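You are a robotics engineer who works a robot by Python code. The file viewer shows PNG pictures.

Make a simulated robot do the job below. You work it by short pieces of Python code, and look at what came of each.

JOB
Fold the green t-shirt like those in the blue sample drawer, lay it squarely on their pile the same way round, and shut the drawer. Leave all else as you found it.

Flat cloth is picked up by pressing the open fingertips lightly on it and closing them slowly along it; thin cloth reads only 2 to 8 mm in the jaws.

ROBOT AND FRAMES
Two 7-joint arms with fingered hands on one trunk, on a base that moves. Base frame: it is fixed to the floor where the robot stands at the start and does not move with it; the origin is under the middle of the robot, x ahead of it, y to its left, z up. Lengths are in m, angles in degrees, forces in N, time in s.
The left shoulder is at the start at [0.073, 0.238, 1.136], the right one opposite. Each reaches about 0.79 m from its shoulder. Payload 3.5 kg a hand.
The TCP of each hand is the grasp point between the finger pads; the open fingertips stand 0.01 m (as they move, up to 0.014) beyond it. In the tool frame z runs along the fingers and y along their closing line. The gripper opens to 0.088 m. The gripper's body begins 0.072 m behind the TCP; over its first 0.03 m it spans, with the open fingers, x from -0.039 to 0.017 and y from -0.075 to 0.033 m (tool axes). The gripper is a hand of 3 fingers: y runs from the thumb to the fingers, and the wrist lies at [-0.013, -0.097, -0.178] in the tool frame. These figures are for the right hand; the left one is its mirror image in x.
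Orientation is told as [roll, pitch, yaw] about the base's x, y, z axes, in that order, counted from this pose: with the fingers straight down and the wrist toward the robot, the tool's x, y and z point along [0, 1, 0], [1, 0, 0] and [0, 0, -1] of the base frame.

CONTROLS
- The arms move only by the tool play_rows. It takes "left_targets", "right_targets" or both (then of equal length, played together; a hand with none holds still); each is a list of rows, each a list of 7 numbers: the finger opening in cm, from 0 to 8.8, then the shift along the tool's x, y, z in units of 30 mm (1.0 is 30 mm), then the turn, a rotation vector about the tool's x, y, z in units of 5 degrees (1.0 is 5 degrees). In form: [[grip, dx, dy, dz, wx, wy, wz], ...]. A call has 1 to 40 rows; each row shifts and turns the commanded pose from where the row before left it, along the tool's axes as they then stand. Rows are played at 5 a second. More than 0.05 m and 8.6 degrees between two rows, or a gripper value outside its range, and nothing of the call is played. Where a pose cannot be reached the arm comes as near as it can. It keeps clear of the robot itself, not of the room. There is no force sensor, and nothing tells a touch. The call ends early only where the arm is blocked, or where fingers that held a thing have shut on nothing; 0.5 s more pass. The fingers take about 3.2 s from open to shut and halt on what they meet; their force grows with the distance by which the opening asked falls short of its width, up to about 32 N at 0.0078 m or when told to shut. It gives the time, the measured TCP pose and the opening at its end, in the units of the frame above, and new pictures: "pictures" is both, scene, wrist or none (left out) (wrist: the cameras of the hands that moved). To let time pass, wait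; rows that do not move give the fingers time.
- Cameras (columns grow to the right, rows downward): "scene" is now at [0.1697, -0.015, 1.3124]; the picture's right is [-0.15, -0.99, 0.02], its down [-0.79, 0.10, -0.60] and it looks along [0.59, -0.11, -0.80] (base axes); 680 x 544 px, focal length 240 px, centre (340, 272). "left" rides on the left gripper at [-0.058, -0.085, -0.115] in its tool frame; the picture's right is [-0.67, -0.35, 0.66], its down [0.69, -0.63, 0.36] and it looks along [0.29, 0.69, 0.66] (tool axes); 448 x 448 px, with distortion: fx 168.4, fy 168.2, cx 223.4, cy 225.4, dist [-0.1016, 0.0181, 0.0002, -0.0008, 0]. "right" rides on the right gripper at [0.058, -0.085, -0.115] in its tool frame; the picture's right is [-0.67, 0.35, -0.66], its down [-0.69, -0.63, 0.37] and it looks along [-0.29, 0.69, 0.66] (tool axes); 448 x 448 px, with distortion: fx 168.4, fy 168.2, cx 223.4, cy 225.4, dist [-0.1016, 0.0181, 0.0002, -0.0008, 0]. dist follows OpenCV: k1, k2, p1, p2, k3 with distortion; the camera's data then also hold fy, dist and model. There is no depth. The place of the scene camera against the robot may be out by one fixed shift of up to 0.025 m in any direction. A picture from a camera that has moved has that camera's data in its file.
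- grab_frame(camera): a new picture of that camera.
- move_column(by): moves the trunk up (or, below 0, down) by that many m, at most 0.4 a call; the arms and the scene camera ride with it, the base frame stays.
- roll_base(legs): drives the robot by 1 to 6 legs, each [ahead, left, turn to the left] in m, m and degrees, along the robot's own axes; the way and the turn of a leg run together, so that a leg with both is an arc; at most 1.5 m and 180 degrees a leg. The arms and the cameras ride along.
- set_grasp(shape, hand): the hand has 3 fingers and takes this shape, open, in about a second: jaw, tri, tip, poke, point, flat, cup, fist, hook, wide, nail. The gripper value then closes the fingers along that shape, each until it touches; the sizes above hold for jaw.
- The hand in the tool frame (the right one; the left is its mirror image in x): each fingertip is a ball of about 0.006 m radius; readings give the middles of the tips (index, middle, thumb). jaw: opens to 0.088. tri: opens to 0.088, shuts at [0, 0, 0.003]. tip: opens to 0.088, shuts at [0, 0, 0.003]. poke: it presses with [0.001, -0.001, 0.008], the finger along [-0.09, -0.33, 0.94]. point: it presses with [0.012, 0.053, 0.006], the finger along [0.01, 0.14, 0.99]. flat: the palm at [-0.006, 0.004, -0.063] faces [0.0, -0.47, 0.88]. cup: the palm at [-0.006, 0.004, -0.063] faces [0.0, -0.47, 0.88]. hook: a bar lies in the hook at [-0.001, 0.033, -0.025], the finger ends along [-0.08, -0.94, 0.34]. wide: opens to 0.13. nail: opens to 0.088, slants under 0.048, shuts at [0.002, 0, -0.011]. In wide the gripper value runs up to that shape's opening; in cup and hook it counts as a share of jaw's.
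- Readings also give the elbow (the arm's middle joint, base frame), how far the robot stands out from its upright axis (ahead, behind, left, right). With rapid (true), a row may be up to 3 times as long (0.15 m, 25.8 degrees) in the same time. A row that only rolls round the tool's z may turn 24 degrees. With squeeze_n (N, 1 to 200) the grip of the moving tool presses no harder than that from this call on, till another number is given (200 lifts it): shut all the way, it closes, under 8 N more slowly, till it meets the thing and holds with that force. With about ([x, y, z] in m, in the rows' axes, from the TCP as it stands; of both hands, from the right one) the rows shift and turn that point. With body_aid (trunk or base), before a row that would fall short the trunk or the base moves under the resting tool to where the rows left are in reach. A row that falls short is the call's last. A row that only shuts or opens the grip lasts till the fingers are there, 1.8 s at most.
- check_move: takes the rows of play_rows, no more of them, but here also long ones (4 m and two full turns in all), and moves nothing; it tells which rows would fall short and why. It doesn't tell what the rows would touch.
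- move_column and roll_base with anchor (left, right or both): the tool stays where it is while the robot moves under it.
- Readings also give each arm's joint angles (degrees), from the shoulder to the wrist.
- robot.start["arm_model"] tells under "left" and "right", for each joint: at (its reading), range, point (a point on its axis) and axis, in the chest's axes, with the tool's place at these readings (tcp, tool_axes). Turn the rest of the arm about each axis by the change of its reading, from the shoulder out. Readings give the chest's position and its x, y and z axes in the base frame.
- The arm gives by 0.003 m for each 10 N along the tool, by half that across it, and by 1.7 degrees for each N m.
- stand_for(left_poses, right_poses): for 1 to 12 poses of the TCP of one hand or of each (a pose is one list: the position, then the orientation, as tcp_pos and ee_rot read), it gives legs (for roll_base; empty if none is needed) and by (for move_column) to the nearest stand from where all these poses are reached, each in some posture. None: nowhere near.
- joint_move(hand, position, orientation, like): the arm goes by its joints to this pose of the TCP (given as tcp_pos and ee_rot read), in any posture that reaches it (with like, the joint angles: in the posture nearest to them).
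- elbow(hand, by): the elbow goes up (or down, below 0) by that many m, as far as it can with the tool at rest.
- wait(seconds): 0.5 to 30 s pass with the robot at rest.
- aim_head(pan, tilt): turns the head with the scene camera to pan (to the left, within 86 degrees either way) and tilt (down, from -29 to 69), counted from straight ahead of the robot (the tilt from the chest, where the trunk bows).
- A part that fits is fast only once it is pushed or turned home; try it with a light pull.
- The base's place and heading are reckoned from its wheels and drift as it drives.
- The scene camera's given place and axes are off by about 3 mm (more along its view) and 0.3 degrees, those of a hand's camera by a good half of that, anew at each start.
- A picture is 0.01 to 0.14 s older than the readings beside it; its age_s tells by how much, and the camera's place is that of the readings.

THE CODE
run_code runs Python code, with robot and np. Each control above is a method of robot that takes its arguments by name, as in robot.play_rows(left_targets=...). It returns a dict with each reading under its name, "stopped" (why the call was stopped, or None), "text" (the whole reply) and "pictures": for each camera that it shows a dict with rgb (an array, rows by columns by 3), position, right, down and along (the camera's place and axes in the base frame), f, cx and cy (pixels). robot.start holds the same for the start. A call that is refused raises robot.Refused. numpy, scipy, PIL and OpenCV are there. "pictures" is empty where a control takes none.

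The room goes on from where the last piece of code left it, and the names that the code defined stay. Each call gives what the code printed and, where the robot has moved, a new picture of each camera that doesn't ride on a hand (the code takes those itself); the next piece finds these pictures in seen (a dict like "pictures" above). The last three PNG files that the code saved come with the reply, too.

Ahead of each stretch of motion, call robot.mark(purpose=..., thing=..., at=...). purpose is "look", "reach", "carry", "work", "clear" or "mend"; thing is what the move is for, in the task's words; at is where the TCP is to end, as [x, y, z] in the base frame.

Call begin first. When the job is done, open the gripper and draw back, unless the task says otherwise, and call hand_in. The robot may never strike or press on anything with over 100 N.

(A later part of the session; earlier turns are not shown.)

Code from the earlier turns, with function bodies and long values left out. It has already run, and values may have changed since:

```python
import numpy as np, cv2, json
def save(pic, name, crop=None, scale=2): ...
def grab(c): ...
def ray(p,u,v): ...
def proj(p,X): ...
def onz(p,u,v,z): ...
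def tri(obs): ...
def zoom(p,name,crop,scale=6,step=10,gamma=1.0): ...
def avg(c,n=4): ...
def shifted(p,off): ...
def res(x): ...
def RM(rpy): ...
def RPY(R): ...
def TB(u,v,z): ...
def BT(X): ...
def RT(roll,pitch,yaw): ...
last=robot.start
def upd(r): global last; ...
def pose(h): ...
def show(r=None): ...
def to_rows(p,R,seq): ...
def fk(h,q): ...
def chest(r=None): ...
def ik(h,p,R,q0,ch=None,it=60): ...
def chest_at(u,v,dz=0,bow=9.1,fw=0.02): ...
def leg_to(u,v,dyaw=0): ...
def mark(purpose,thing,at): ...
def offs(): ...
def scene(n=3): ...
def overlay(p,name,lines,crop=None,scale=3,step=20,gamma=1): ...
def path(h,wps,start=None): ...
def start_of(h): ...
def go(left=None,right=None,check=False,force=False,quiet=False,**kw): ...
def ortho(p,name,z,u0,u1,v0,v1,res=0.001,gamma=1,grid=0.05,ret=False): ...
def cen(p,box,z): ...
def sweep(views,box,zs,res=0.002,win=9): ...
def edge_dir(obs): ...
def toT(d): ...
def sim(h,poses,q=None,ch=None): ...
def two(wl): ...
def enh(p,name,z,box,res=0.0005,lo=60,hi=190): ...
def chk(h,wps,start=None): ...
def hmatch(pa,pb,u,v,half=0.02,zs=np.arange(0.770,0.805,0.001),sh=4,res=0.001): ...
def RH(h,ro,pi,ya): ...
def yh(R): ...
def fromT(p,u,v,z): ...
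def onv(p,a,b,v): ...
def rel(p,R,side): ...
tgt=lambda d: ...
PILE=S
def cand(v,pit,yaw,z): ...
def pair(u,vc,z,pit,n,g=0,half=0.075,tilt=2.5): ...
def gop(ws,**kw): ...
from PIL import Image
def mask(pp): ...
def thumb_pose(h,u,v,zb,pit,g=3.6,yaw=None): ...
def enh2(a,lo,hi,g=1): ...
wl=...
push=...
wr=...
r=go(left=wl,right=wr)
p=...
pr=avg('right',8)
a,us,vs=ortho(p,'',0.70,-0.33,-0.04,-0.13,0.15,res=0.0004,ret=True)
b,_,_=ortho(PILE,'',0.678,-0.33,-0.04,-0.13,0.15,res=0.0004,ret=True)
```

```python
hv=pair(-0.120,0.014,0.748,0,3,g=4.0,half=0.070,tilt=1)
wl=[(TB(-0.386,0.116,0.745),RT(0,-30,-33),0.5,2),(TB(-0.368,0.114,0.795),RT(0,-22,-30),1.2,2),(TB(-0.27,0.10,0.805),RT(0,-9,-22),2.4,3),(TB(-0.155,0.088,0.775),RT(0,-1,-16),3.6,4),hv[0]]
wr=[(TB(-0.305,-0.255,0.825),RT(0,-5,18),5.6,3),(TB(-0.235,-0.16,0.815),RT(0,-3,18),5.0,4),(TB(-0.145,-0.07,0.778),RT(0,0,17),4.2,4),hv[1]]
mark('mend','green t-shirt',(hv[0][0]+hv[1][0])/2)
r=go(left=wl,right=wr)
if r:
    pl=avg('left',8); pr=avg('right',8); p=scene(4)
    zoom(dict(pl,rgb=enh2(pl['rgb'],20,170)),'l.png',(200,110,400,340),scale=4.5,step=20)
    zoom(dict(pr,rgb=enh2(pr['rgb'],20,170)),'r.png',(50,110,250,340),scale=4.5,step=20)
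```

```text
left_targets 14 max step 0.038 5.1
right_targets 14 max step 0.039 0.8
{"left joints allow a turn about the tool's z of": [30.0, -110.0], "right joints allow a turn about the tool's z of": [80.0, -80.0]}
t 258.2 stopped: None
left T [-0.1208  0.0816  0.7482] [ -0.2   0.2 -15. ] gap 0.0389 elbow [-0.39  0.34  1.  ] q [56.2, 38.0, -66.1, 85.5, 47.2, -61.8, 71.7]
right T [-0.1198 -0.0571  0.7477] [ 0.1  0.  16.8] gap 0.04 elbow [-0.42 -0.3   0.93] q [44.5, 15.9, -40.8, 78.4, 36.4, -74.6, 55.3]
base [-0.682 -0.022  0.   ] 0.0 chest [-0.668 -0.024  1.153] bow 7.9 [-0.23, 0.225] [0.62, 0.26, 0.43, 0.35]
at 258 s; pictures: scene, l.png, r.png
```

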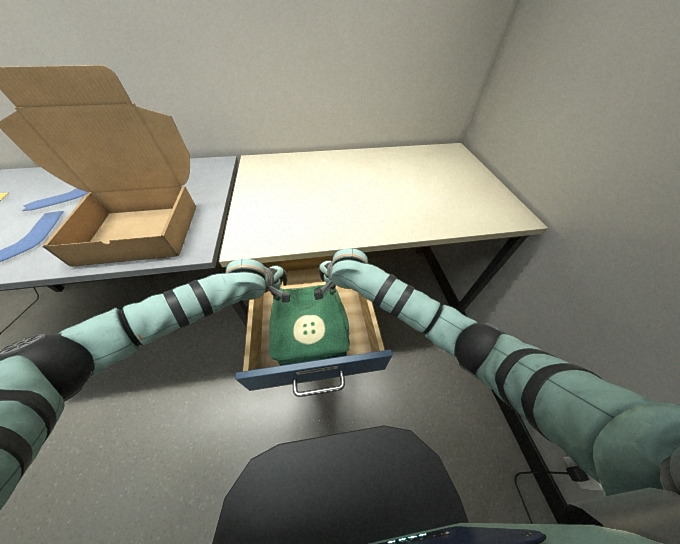

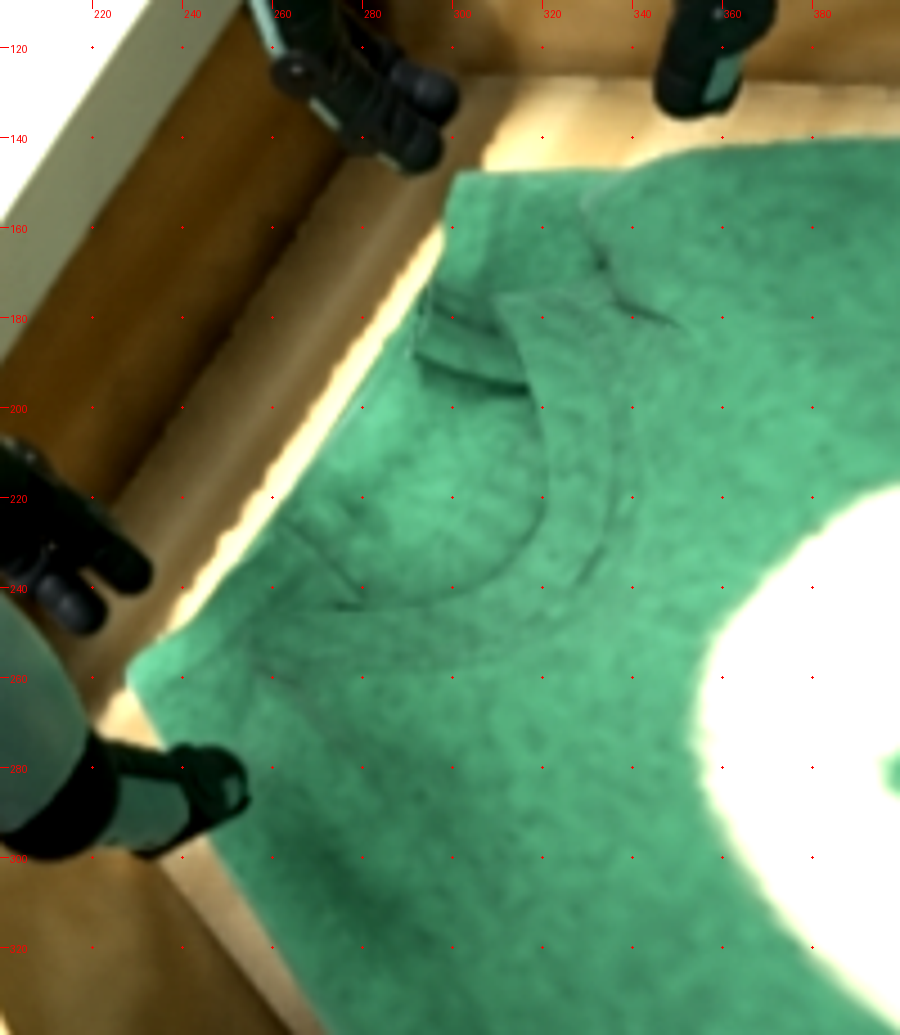

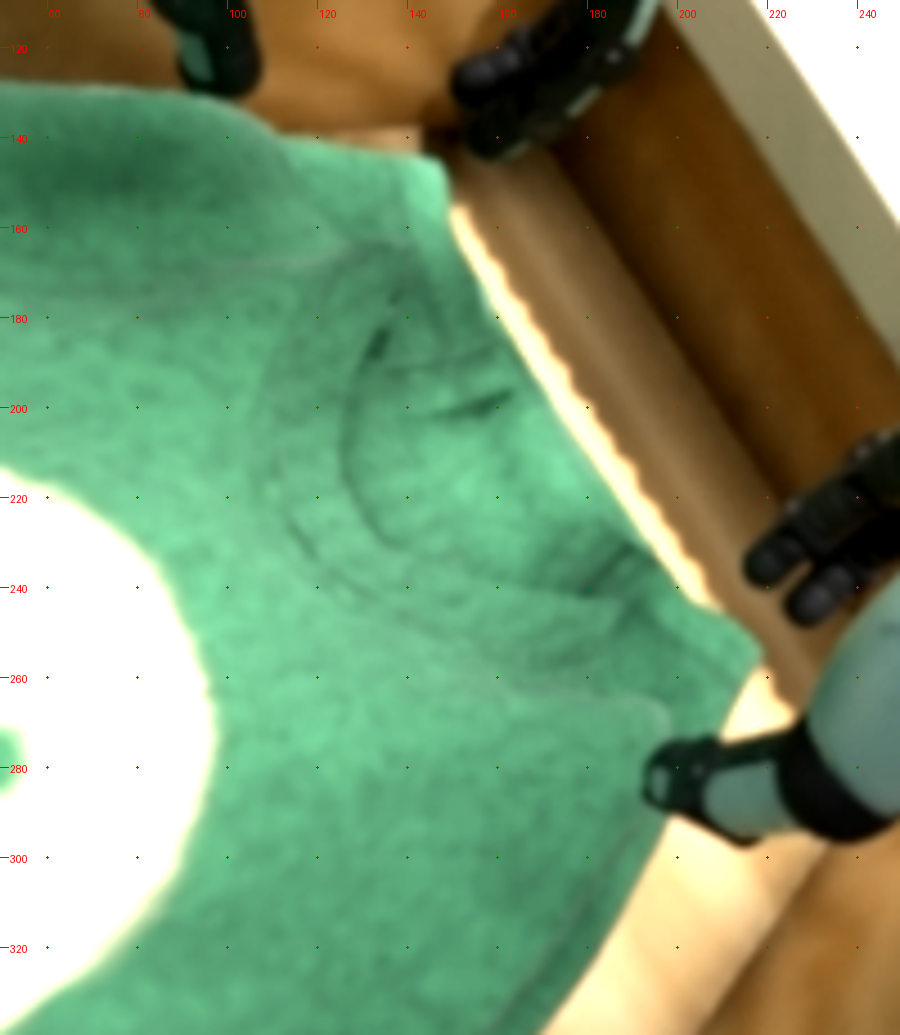

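```python
for n,obs in [('R neck',[(pl,310,175),(pr,189,244)]),('R shoulder tip',[(pl,329,155),(pr,198,268)]),('L neck',[(pl,259,245),(pr,142,168)]),('L rib end',[(pl,255,257),(pr,127,164)]),('hem R',[(pl,301,148),(pr,218,255)]),('hem L',[(pl,228,259),(pr,147,146)]),('rib crease',[(pl,331,236),(pr,115,227)]),('pleat',[(pl,317,197),(pr,177,242)])]:
    X,e=tri(obs);print(n,BT(X).round(4),e)
from scipy.ndimage import gaussian_filter as gf
zs=np.arange(0.675,0.735,0.001);S_=[]
for z in zs:
    a,us,vs=ortho(pl,'',z,-0.22,-0.05,-0.11,0.14,res=0.001,ret=True);b,_,_=ortho(pr,'',z,-0.22,-0.05,-0.11,0.14,res=0.001,ret=True)
    a=np.log(a[...,1]+5.);b=np.log(b[...,1]+5.)
    a=gf(a,0.7)-gf(a,2.5);b=gf(b,0.7)-gf(b,2.5)
    S_.append(gf(a*b,4)/np.sqrt(gf(a*a,4)*gf(b*b,4)+1e-12))
S_=np.array(S_);Hm=zs[S_.argmax(0)];Cf=S_.max(0)
print('      '+' '.join('%5.0f'%(vs[j]*1000) for j in range(20,len(vs)-15,10)))
for i in range(20,len(us)-20,8):
    print('%5.0f '%(us[i]*1000)+' '.join(('%5.0f'%(Hm[i,j]*1000) if Cf[i,j]>0.5 else '    .') for j in range(20,len(vs)-15,10)))
ortho(dict(pl,rgb=enh2(pl['rgb'],20,170)),'l.png',0.702,-0.20,-0.05,-0.11,0.14,res=0.00025,grid=0.02)
ortho(dict(pr,rgb=enh2(pr['rgb'],20,170)),'r.png',0.702,-0.20,-0.05,-0.11,0.14,res=0.00025,grid=0.02)
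```

```text
R neck [-0.1052 -0.0363  0.7021] [0.002, 0.002]
R shoulder tip [-0.1129 -0.0641  0.703 ] [0.0012, 0.0012]
L neck [-0.109   0.0607  0.7116] [0.0019, 0.0019]
L rib end [-0.1127  0.0746  0.7035] [0.0017, 0.0017]
hem R [-0.071  -0.0709  0.6981] [0.0003, 0.0003]
hem L [-0.0662  0.1044  0.6898] [0.0015, 0.0015]
rib crease [-0.1615  0.015   0.7018] [0.0012, 0.0012]
pleat [-0.1099 -0.0255  0.6811] [0.0076, 0.0076]
        120   110   100    90    80    70    60    50    40    30    20    10    -0   -10   -20   -30   -40   -50   -60   -70   -80   -90
  -70   675     .   685   712   675   675   685   734   734   734   734   729   734   734   734   708   689   698     .     .   712     .
  -78     .     .   683   675   675   680   688   719   718   720   721   718   715   695   717   715   698   700   706     .   691     .
  -86     .     .   688     .     .   689   691   729   728   727   728   701   717   704   725   708   705   702   701   695   692     .
  -94   715   694     .   718     .     .   699   734   733   734   734   732   716   713   731   716   710   705   704     .   723   677
 -102     .     .     .     .     .     .     .   733   734   733   721   732   730   719   728   723   716   703     .     .     .     .
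 -110     .     .     .     .   695     .     .   697   734   734   733   733   732   734   734   701   699     .     .   730     .     .
 -118     .     .   714   715   691     .     .   698   733   734   687   734   734   734     .   703   681     .     .   733   732     .
 -126     .     .     .     .     .     .   703   697     .   689   689   689   689     .     .   700   699     .     .     .     .     .
 -134     .     .     .     .     .     .     .     .     .   688   690   706     .   703   702     .     .   688     .     .     .   697
 -142     .     .     .     .     .     .     .   734     .   675     .   708     .   702     .     .   725   690     .     .   730   697
 -150   698   710     .     .     .     .     .     .   697     .     .     .     .     .     .     .     .   716     .     .     .   696
 -158   699     .   706   708     .     .     .     .     .     .     .     .     .     .     .     .   716   716     .     .     .   696
 -166   701     .     .     .     .     .     .     .     .     .     .     .     .     .     .   695     .     .   716     .     .   696
 -174   703     .     .     .     .     .     .     .     .     .     .   680   681   708     .     .     .     .   732   734     .     .
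 -182   706     .     .     .   707     .     .     .     .     .     .   682   675   691     .     .     .     .     .   734     .     .
 -190     .     .     .     .     .     .   722     .   716   721   724   675   675   695   707     .     .     .     .     .     .     .
 -198     .     .     .     .     .     .     .     .   718   719   722   692   689   702   707   709     .     .     .     .     .     .
at 258 s; pictures: l.png, r.png
```

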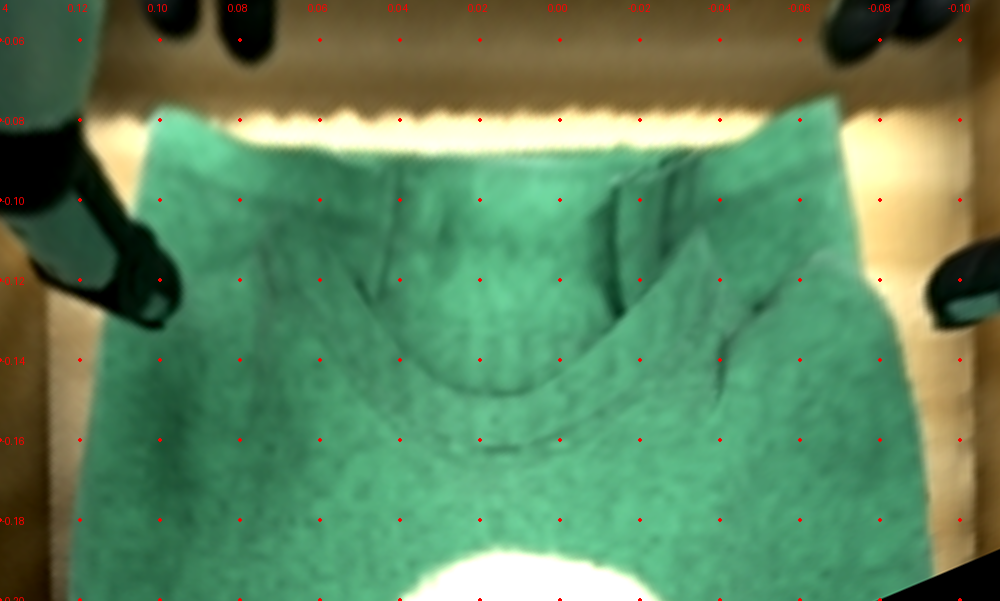

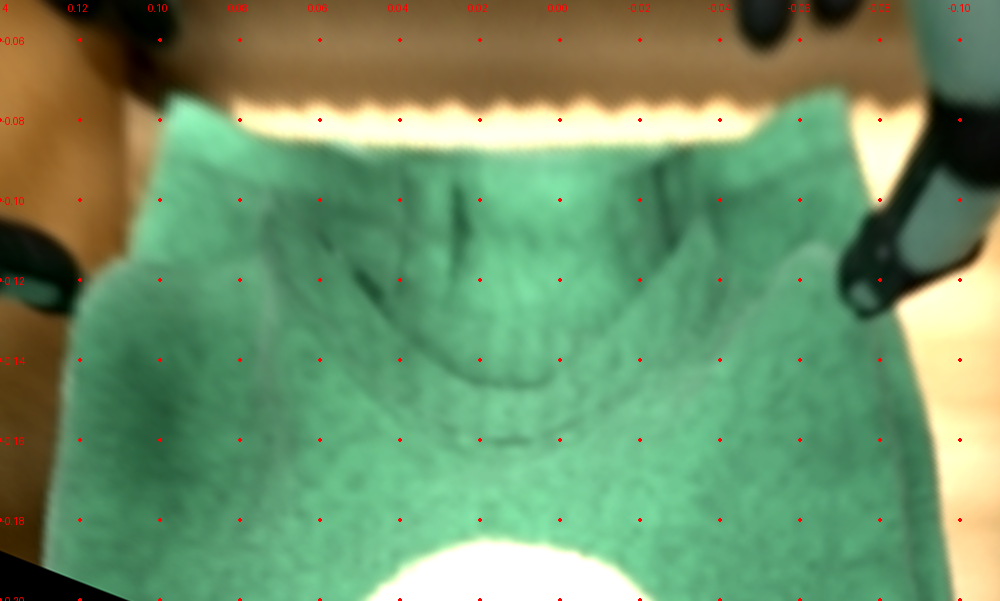

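```python
RL=RT(0,-4,-14);RR=RT(0,-4,16)
wl=[(TB(-0.128,0.088,0.722),RL,4.0,2),(TB(-0.128,0.088,0.7045),RL,4.0,3),(TB(-0.124,0.088,0.7045),RL,0,8),(TB(-0.124,0.088,0.7045),RL,0,1)]
wr=[(TB(-0.132,-0.056,0.722),RR,4.0,2),(TB(-0.132,-0.056,0.7055),RR,4.0,3),(TB(-0.129,-0.056,0.7055),RR,0,8),(TB(-0.129,-0.056,0.7055),RR,0,1)]
mark('mend','green t-shirt',(wl[-1][0]+wr[-1][0])/2)
r=go(left=wl,right=wr)
if r:
    pl=avg('left',4); pr=avg('right',4); p=scene(4)
    zoom(dict(pl,rgb=enh2(pl['rgb'],10,170,0.8)),'l.png',(200,70,420,340),scale=4,step=20)
    zoom(dict(pr,rgb=enh2(pr['rgb'],10,170,0.8)),'r.png',(30,70,250,340),scale=4,step=20)
```

```text
left_targets 14 max step 0.016 2.1
right_targets 14 max step 0.017 2.1
{"left joints allow a turn about the tool's z of": [30.0, -100.0], "right joints allow a turn about the tool's z of": [70.0, -90.0]}
t 263.1 stopped: None
left T [-0.1238  0.0862  0.7047] [  0.2  -3.8 -14. ] gap 0.0 elbow [-0.4   0.33  0.98] q [51.4, 35.4, -67.3, 81.0, 33.8, -54.2, 75.1]
right T [-0.13   -0.0569  0.7058] [ 0.  -4.1 15.8] gap 0.0004 elbow [-0.44 -0.3   0.91] q [40.7, 15.8, -45.0, 75.8, 25.6, -63.8, 58.3]
base [-0.682 -0.022  0.   ] 0.0 chest [-0.668 -0.025  1.153] bow 7.9 [-0.23, 0.225] [0.6, 0.26, 0.42, 0.35]
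at 270 s; pictures: scene, l.png, r.png
```

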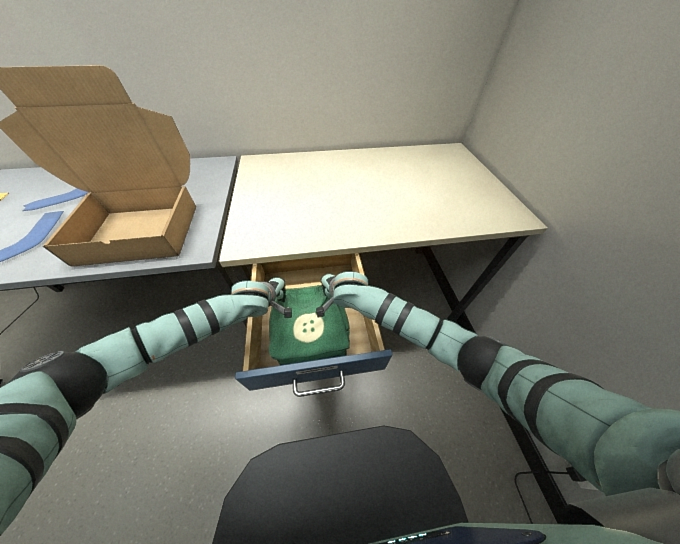

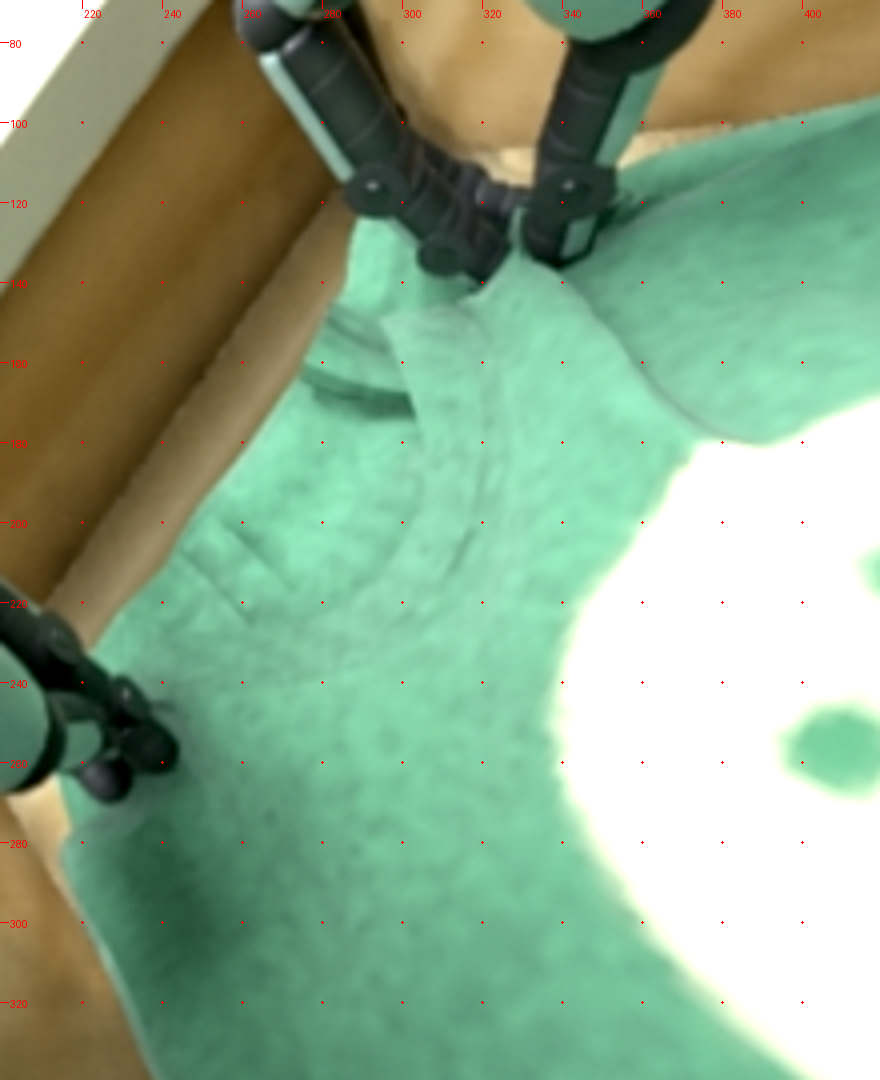

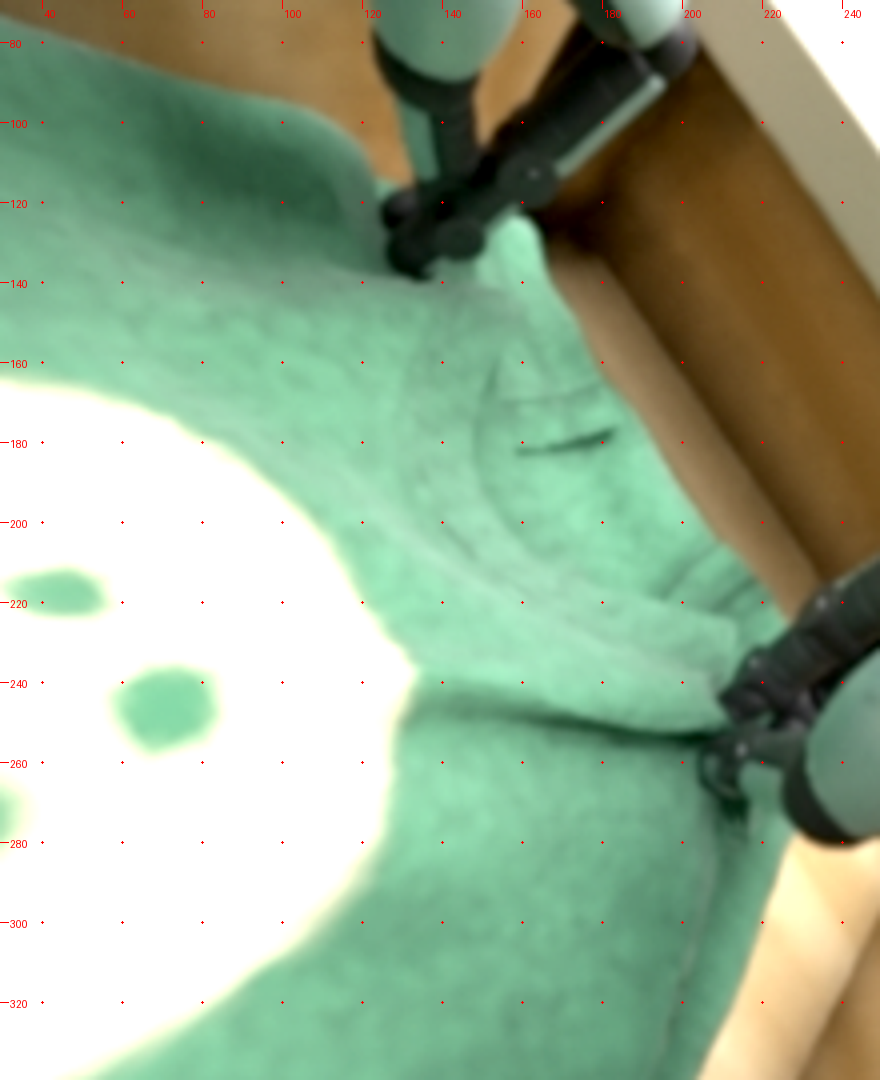

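```python
for h in ('left','right'):
    P,R=pose(h);print(h,np.array(last[h+'_fingertips']).round(4).tolist(),[BT(P+R@np.array(t)).round(4) for t in last[h+'_fingertips']])
for n,obs in [('L outer shoulder',[(pl,215,283),(pr,115,101)]),('R neck',[(pl,294.5,148.5),(pr,213,224)]),('L neck',[(pl,237,229),(pr,160,146)])]:
    X,e=tri(obs);print(n,BT(X).round(4),e)
zoom(dict(pl,rgb=enh2(pl['rgb'],0,170,0.7)),'l.png',(190,200,290,310),scale=9,step=10)
zoom(dict(pr,rgb=enh2(pr['rgb'],0,170,0.7)),'r.png',(80,80,190,180),scale=9,step=10)
```

```text
left [[-0.006, -0.001, 0.0022], [0.0097, 0.0019, 0.0042], [0.0016, 0.0041, 0.0011]] [array([-0.1261,  0.0806,  0.7024]), array([-0.1194,  0.0951,  0.7007]), array([-0.1194,  0.0868,  0.7039])]
right [[0.0044, 0.0057, 0.0033], [-0.01, 0.0041, 0.0015], [0.0009, -0.0061, 0.0018]] [array([-0.1255, -0.051 ,  0.7029]), array([-0.1233, -0.0654,  0.7046]), array([-0.136 , -0.0576,  0.7036])]
L outer shoulder [-0.1277  0.1126  0.7087] [0.0013, 0.0013]
R neck [-0.1052 -0.0316  0.7041] [0.0008, 0.0008]
L neck [-0.1051  0.0634  0.7043] [0.0009, 0.0009]
at 270 s; pictures: l.png, r.png
```

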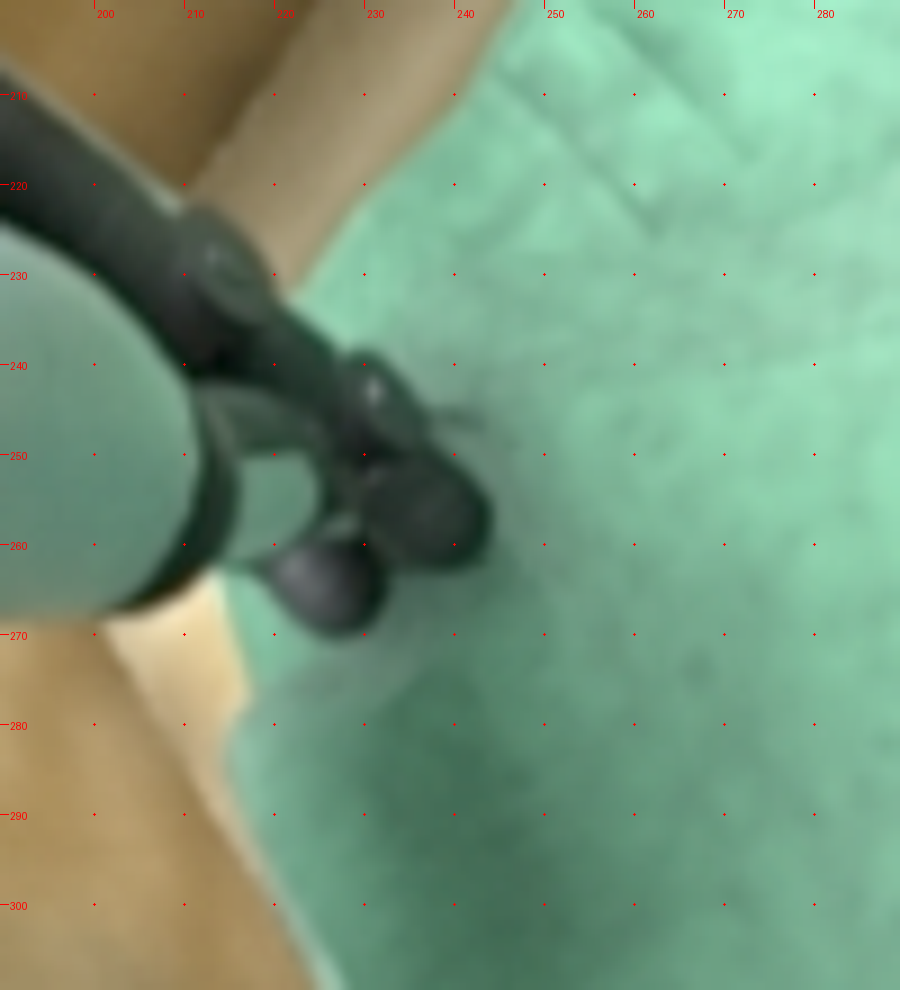

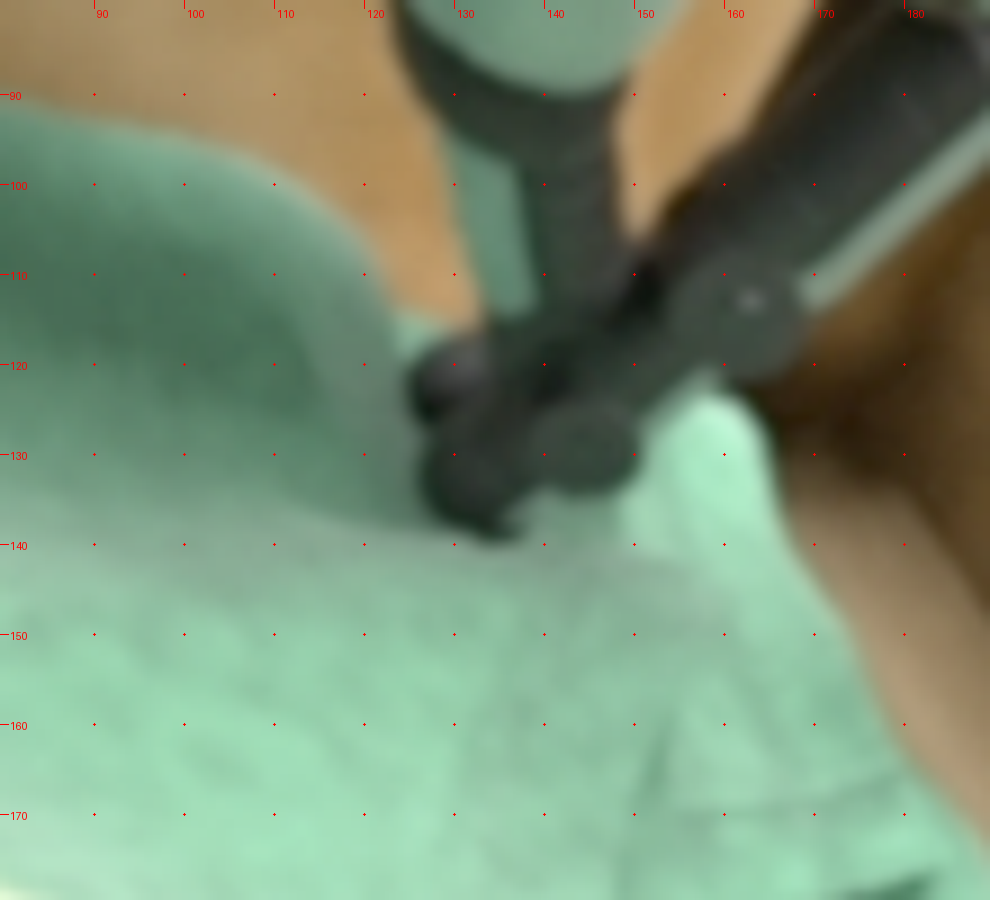

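```python
RL=RT(0,-4,-6)
wl=[(TB(-0.124,0.089,0.724),RT(0,-4,-12),1.2,3),(TB(-0.131,0.097,0.728),RL,4.2,6),(TB(-0.134,0.098,0.7025),RL,4.2,4),(TB(-0.134,0.098,0.7025),RL,0,8),(TB(-0.134,0.098,0.7025),RL,0,1)]
mark('mend','green t-shirt',wl[-1][0])
r=go(left=wl)
if r:
    pl=avg('left',4); pr=avg('right',4); p=scene(4)
    zoom(dict(pl,rgb=enh2(pl['rgb'],10,170,0.8)),'l.png',(190,70,420,340),scale=4,step=20)
    zoom(dict(pr,rgb=enh2(pr['rgb'],10,170,0.8)),'r.png',(30,70,250,300),scale=4,step=20)
    print(np.array(last['left_fingertips']).round(4).tolist())
```

```text
left_targets 22 max step 0.009 1.0
{"left joints allow a turn about the tool's z of": [40.0, -110.0]}
t 276.8 stopped: None
left T [-0.1339  0.0962  0.7028] [-0.1 -4.  -6. ] gap 0.0058 elbow [-0.41  0.33  0.97] q [48.4, 35.2, -65.0, 84.2, 30.7, -62.4, 85.4]
right T [-0.1301 -0.0569  0.7058] [ 0.  -4.1 15.8] gap 0.0 elbow [-0.44 -0.3   0.91] q [40.7, 15.8, -45.0, 75.9, 25.6, -63.8, 58.3]
base [-0.682 -0.022  0.   ] 0.0 chest [-0.668 -0.025  1.153] bow 7.9 [-0.23, 0.225] [0.59, 0.26, 0.43, 0.35]
[[-0.0042, 0.0081, 0.0024], [0.0096, 0.0049, 0.0008], [-0.0014, -0.0037, 0.0]]
at 277 s; pictures: scene, l.png, r.png
```

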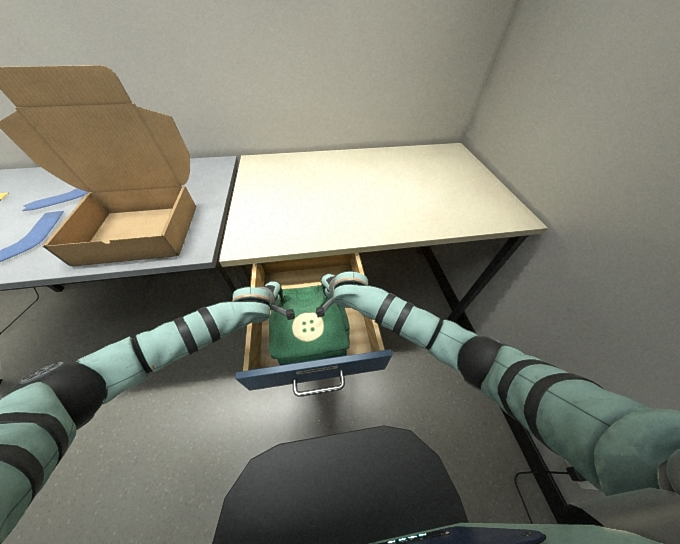

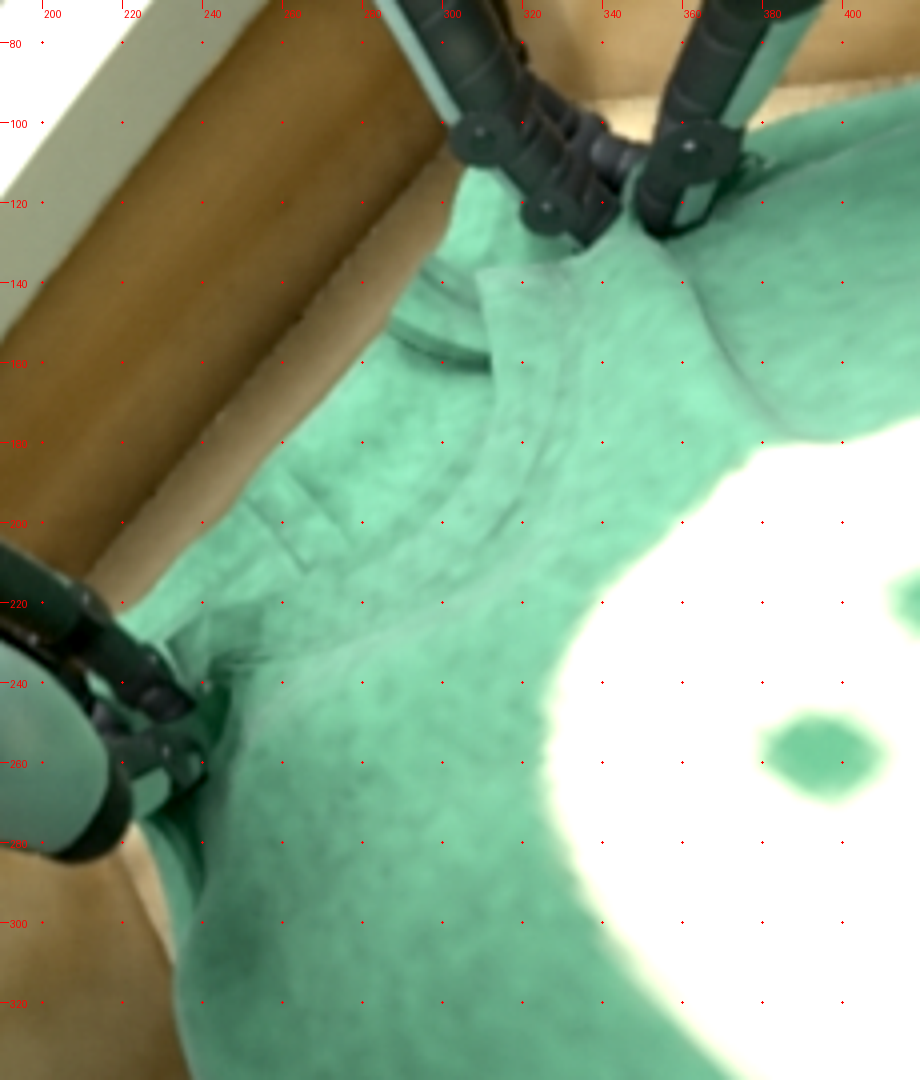

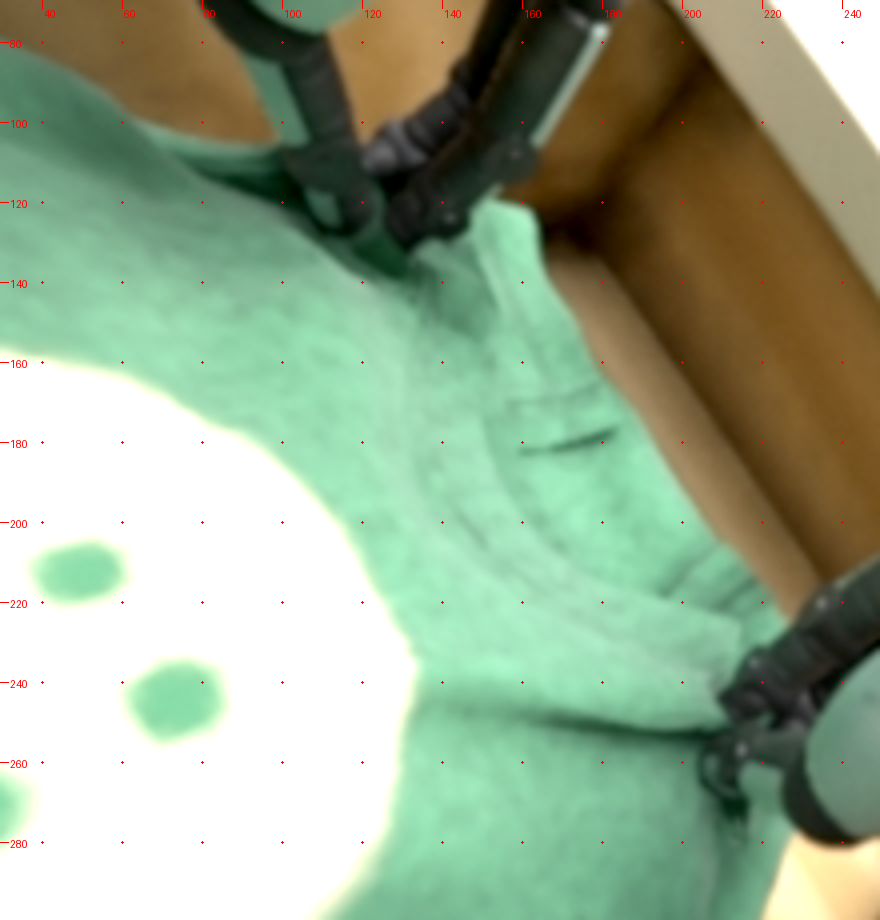

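```python
wl=[(TB(-0.129,0.098,0.713),RL,0,2),(TB(-0.106,0.100,0.715),RL,0,4)]
wr=[(TB(-0.125,-0.056,0.714),RR,0,2),(TB(-0.104,-0.056,0.716),RR,0,4)]
mark('work','green t-shirt',(wl[-1][0]+wr[-1][0])/2)
r=go(left=wl,right=wr)
if r:
    pl=avg('left',4); pr=avg('right',4); p=scene(4)
    ortho(p,'o.png',0.70,-0.40,0.02,-0.22,0.22,res=0.0005,gamma=0.7)
    zoom(dict(pl,rgb=enh2(pl['rgb'],10,170,0.8)),'l.png',(190,70,448,340),scale=3.5,step=20)
    zoom(dict(pr,rgb=enh2(pr['rgb'],10,170,0.8)),'r.png',(0,70,250,340),scale=3.5,step=20)
```

```text
left_targets 6 max step 0.007 0.0
right_targets 6 max step 0.007 0.0
{"left joints allow a turn about the tool's z of": [30.0, -90.0], "right joints allow a turn about the tool's z of": [80.0, -80.0]}
t 279.1 stopped: None
left T [-0.1052  0.098   0.7152] [-0.1 -3.9 -6. ] gap 0.0011 elbow [-0.4   0.33  0.98] q [51.8, 34.2, -64.3, 79.2, 34.4, -60.0, 81.1]
right T [-0.1044 -0.0566  0.7161] [ 0.  -4.  15.8] gap 0.0 elbow [-0.42 -0.29  0.92] q [44.7, 15.0, -44.0, 70.7, 28.2, -62.1, 55.6]
base [-0.682 -0.022  0.   ] 0.0 chest [-0.668 -0.025  1.153] bow 7.9 [-0.23, 0.225] [0.62, 0.26, 0.42, 0.34]
at 279 s; pictures: scene, o.png, l.png, r.png
```

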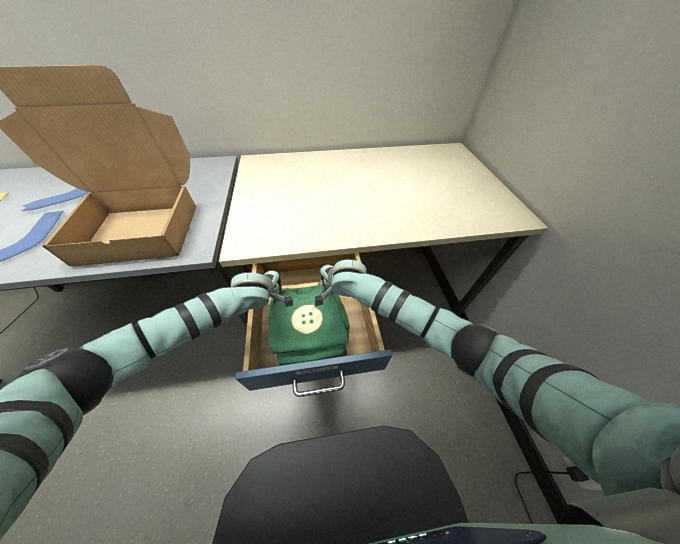

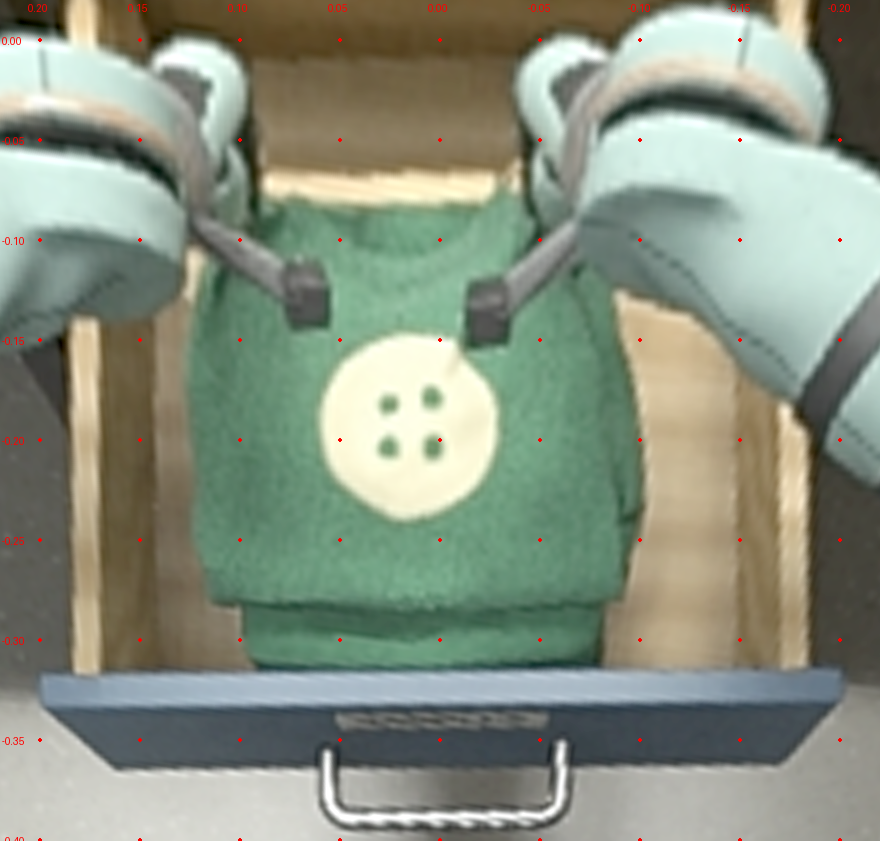

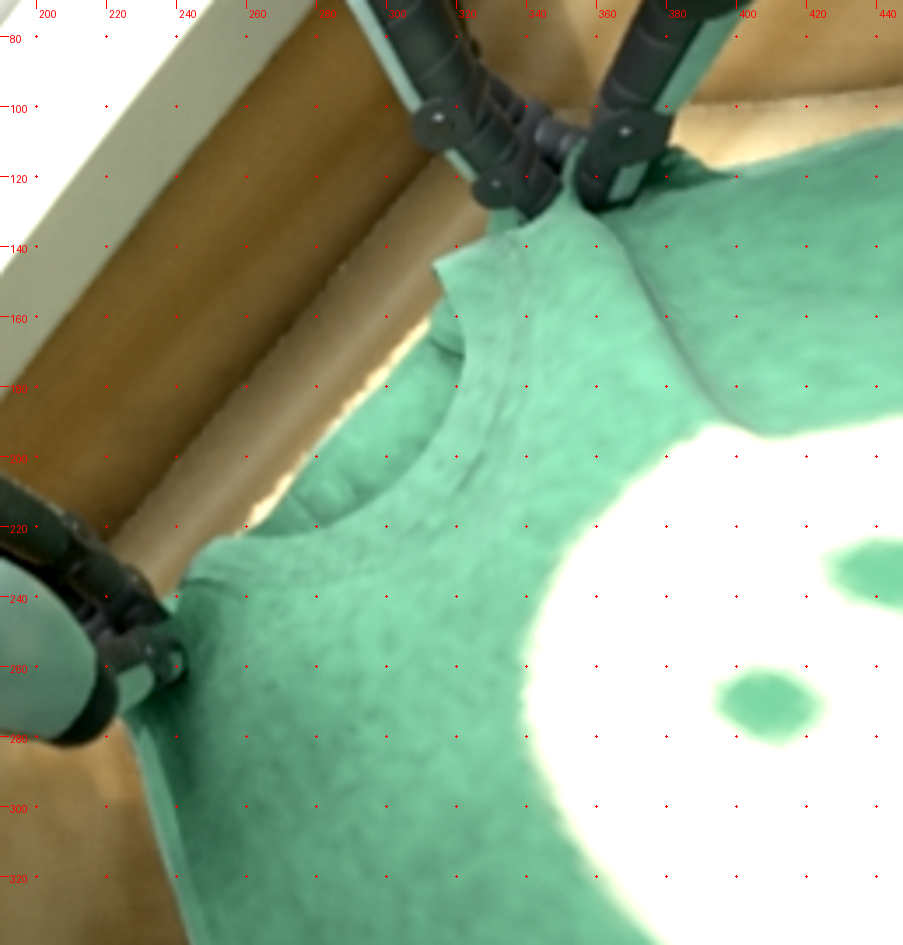

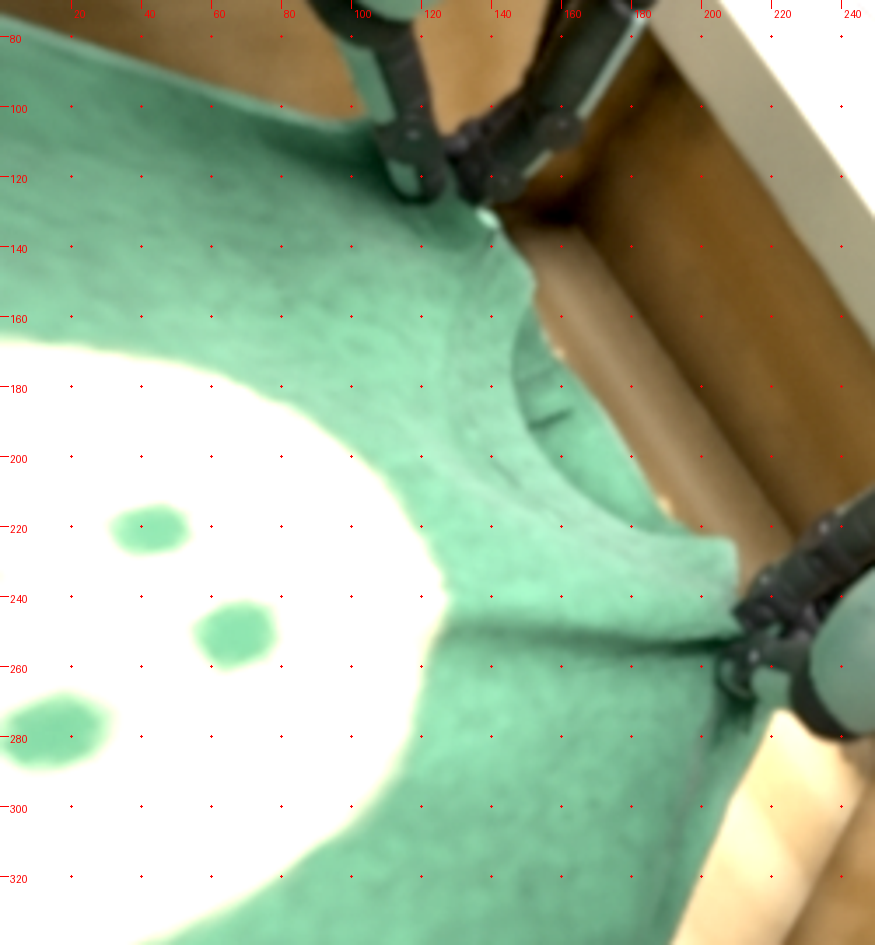

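```python
wl=[(TB(-0.108,0.100,0.709),RL,0,2),(TB(-0.106,0.100,0.709),RL,1.4,2),(TB(-0.098,0.100,0.710),RL,3.2,4),(TB(-0.096,0.100,0.725),RL,3.4,2),(TB(-0.100,0.100,0.765),RL,3.4,2)]
wr=[(TB(-0.106,-0.057,0.710),RR,0,2),(TB(-0.104,-0.057,0.710),RR,1.4,2),(TB(-0.096,-0.057,0.711),RR,3.2,4),(TB(-0.094,-0.057,0.726),RR,3.4,2),(TB(-0.098,-0.057,0.765),RR,3.4,2)]
mark('clear','green t-shirt',(wl[-1][0]+wr[-1][0])/2)
r=go(left=wl,right=wr)
if r:
    pl=avg('left',4); pr=avg('right',4); p=scene(4)
    ortho(p,'o.png',0.70,-0.40,0.02,-0.22,0.22,res=0.0005,gamma=0.7)
    ortho(dict(pl,rgb=enh2(pl['rgb'],20,170)),'l.png',0.702,-0.30,-0.04,-0.12,0.15,res=0.0003,grid=0.02)
    ortho(dict(pr,rgb=enh2(pr['rgb'],20,170)),'r.png',0.702,-0.30,-0.04,-0.12,0.15,res=0.0003,grid=0.02)
```

```text
left_targets 12 max step 0.024 0.0
right_targets 12 max step 0.023 0.0
{"left joints allow a turn about the tool's z of": [40.0, -100.0], "right joints allow a turn about the tool's z of": [90.0, -90.0]}
t 282.6 stopped: None
left T [-0.0998  0.0976  0.7651] [-0.1 -4.  -6. ] gap 0.0331 elbow [-0.39  0.34  1.  ] q [55.0, 37.8, -62.4, 86.0, 41.5, -67.1, 81.7]
right T [-0.0991 -0.0582  0.7648] [ 0.  -4.1 15.8] gap 0.0324 elbow [-0.41 -0.3   0.93] q [46.1, 16.5, -40.5, 77.9, 33.7, -71.6, 56.1]
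base [-0.682 -0.023  0.   ] 0.0 chest [-0.668 -0.025  1.153] bow 7.9 [-0.23, 0.225] [0.64, 0.26, 0.43, 0.35]
at 283 s; pictures: scene, o.png, l.png, r.png
```

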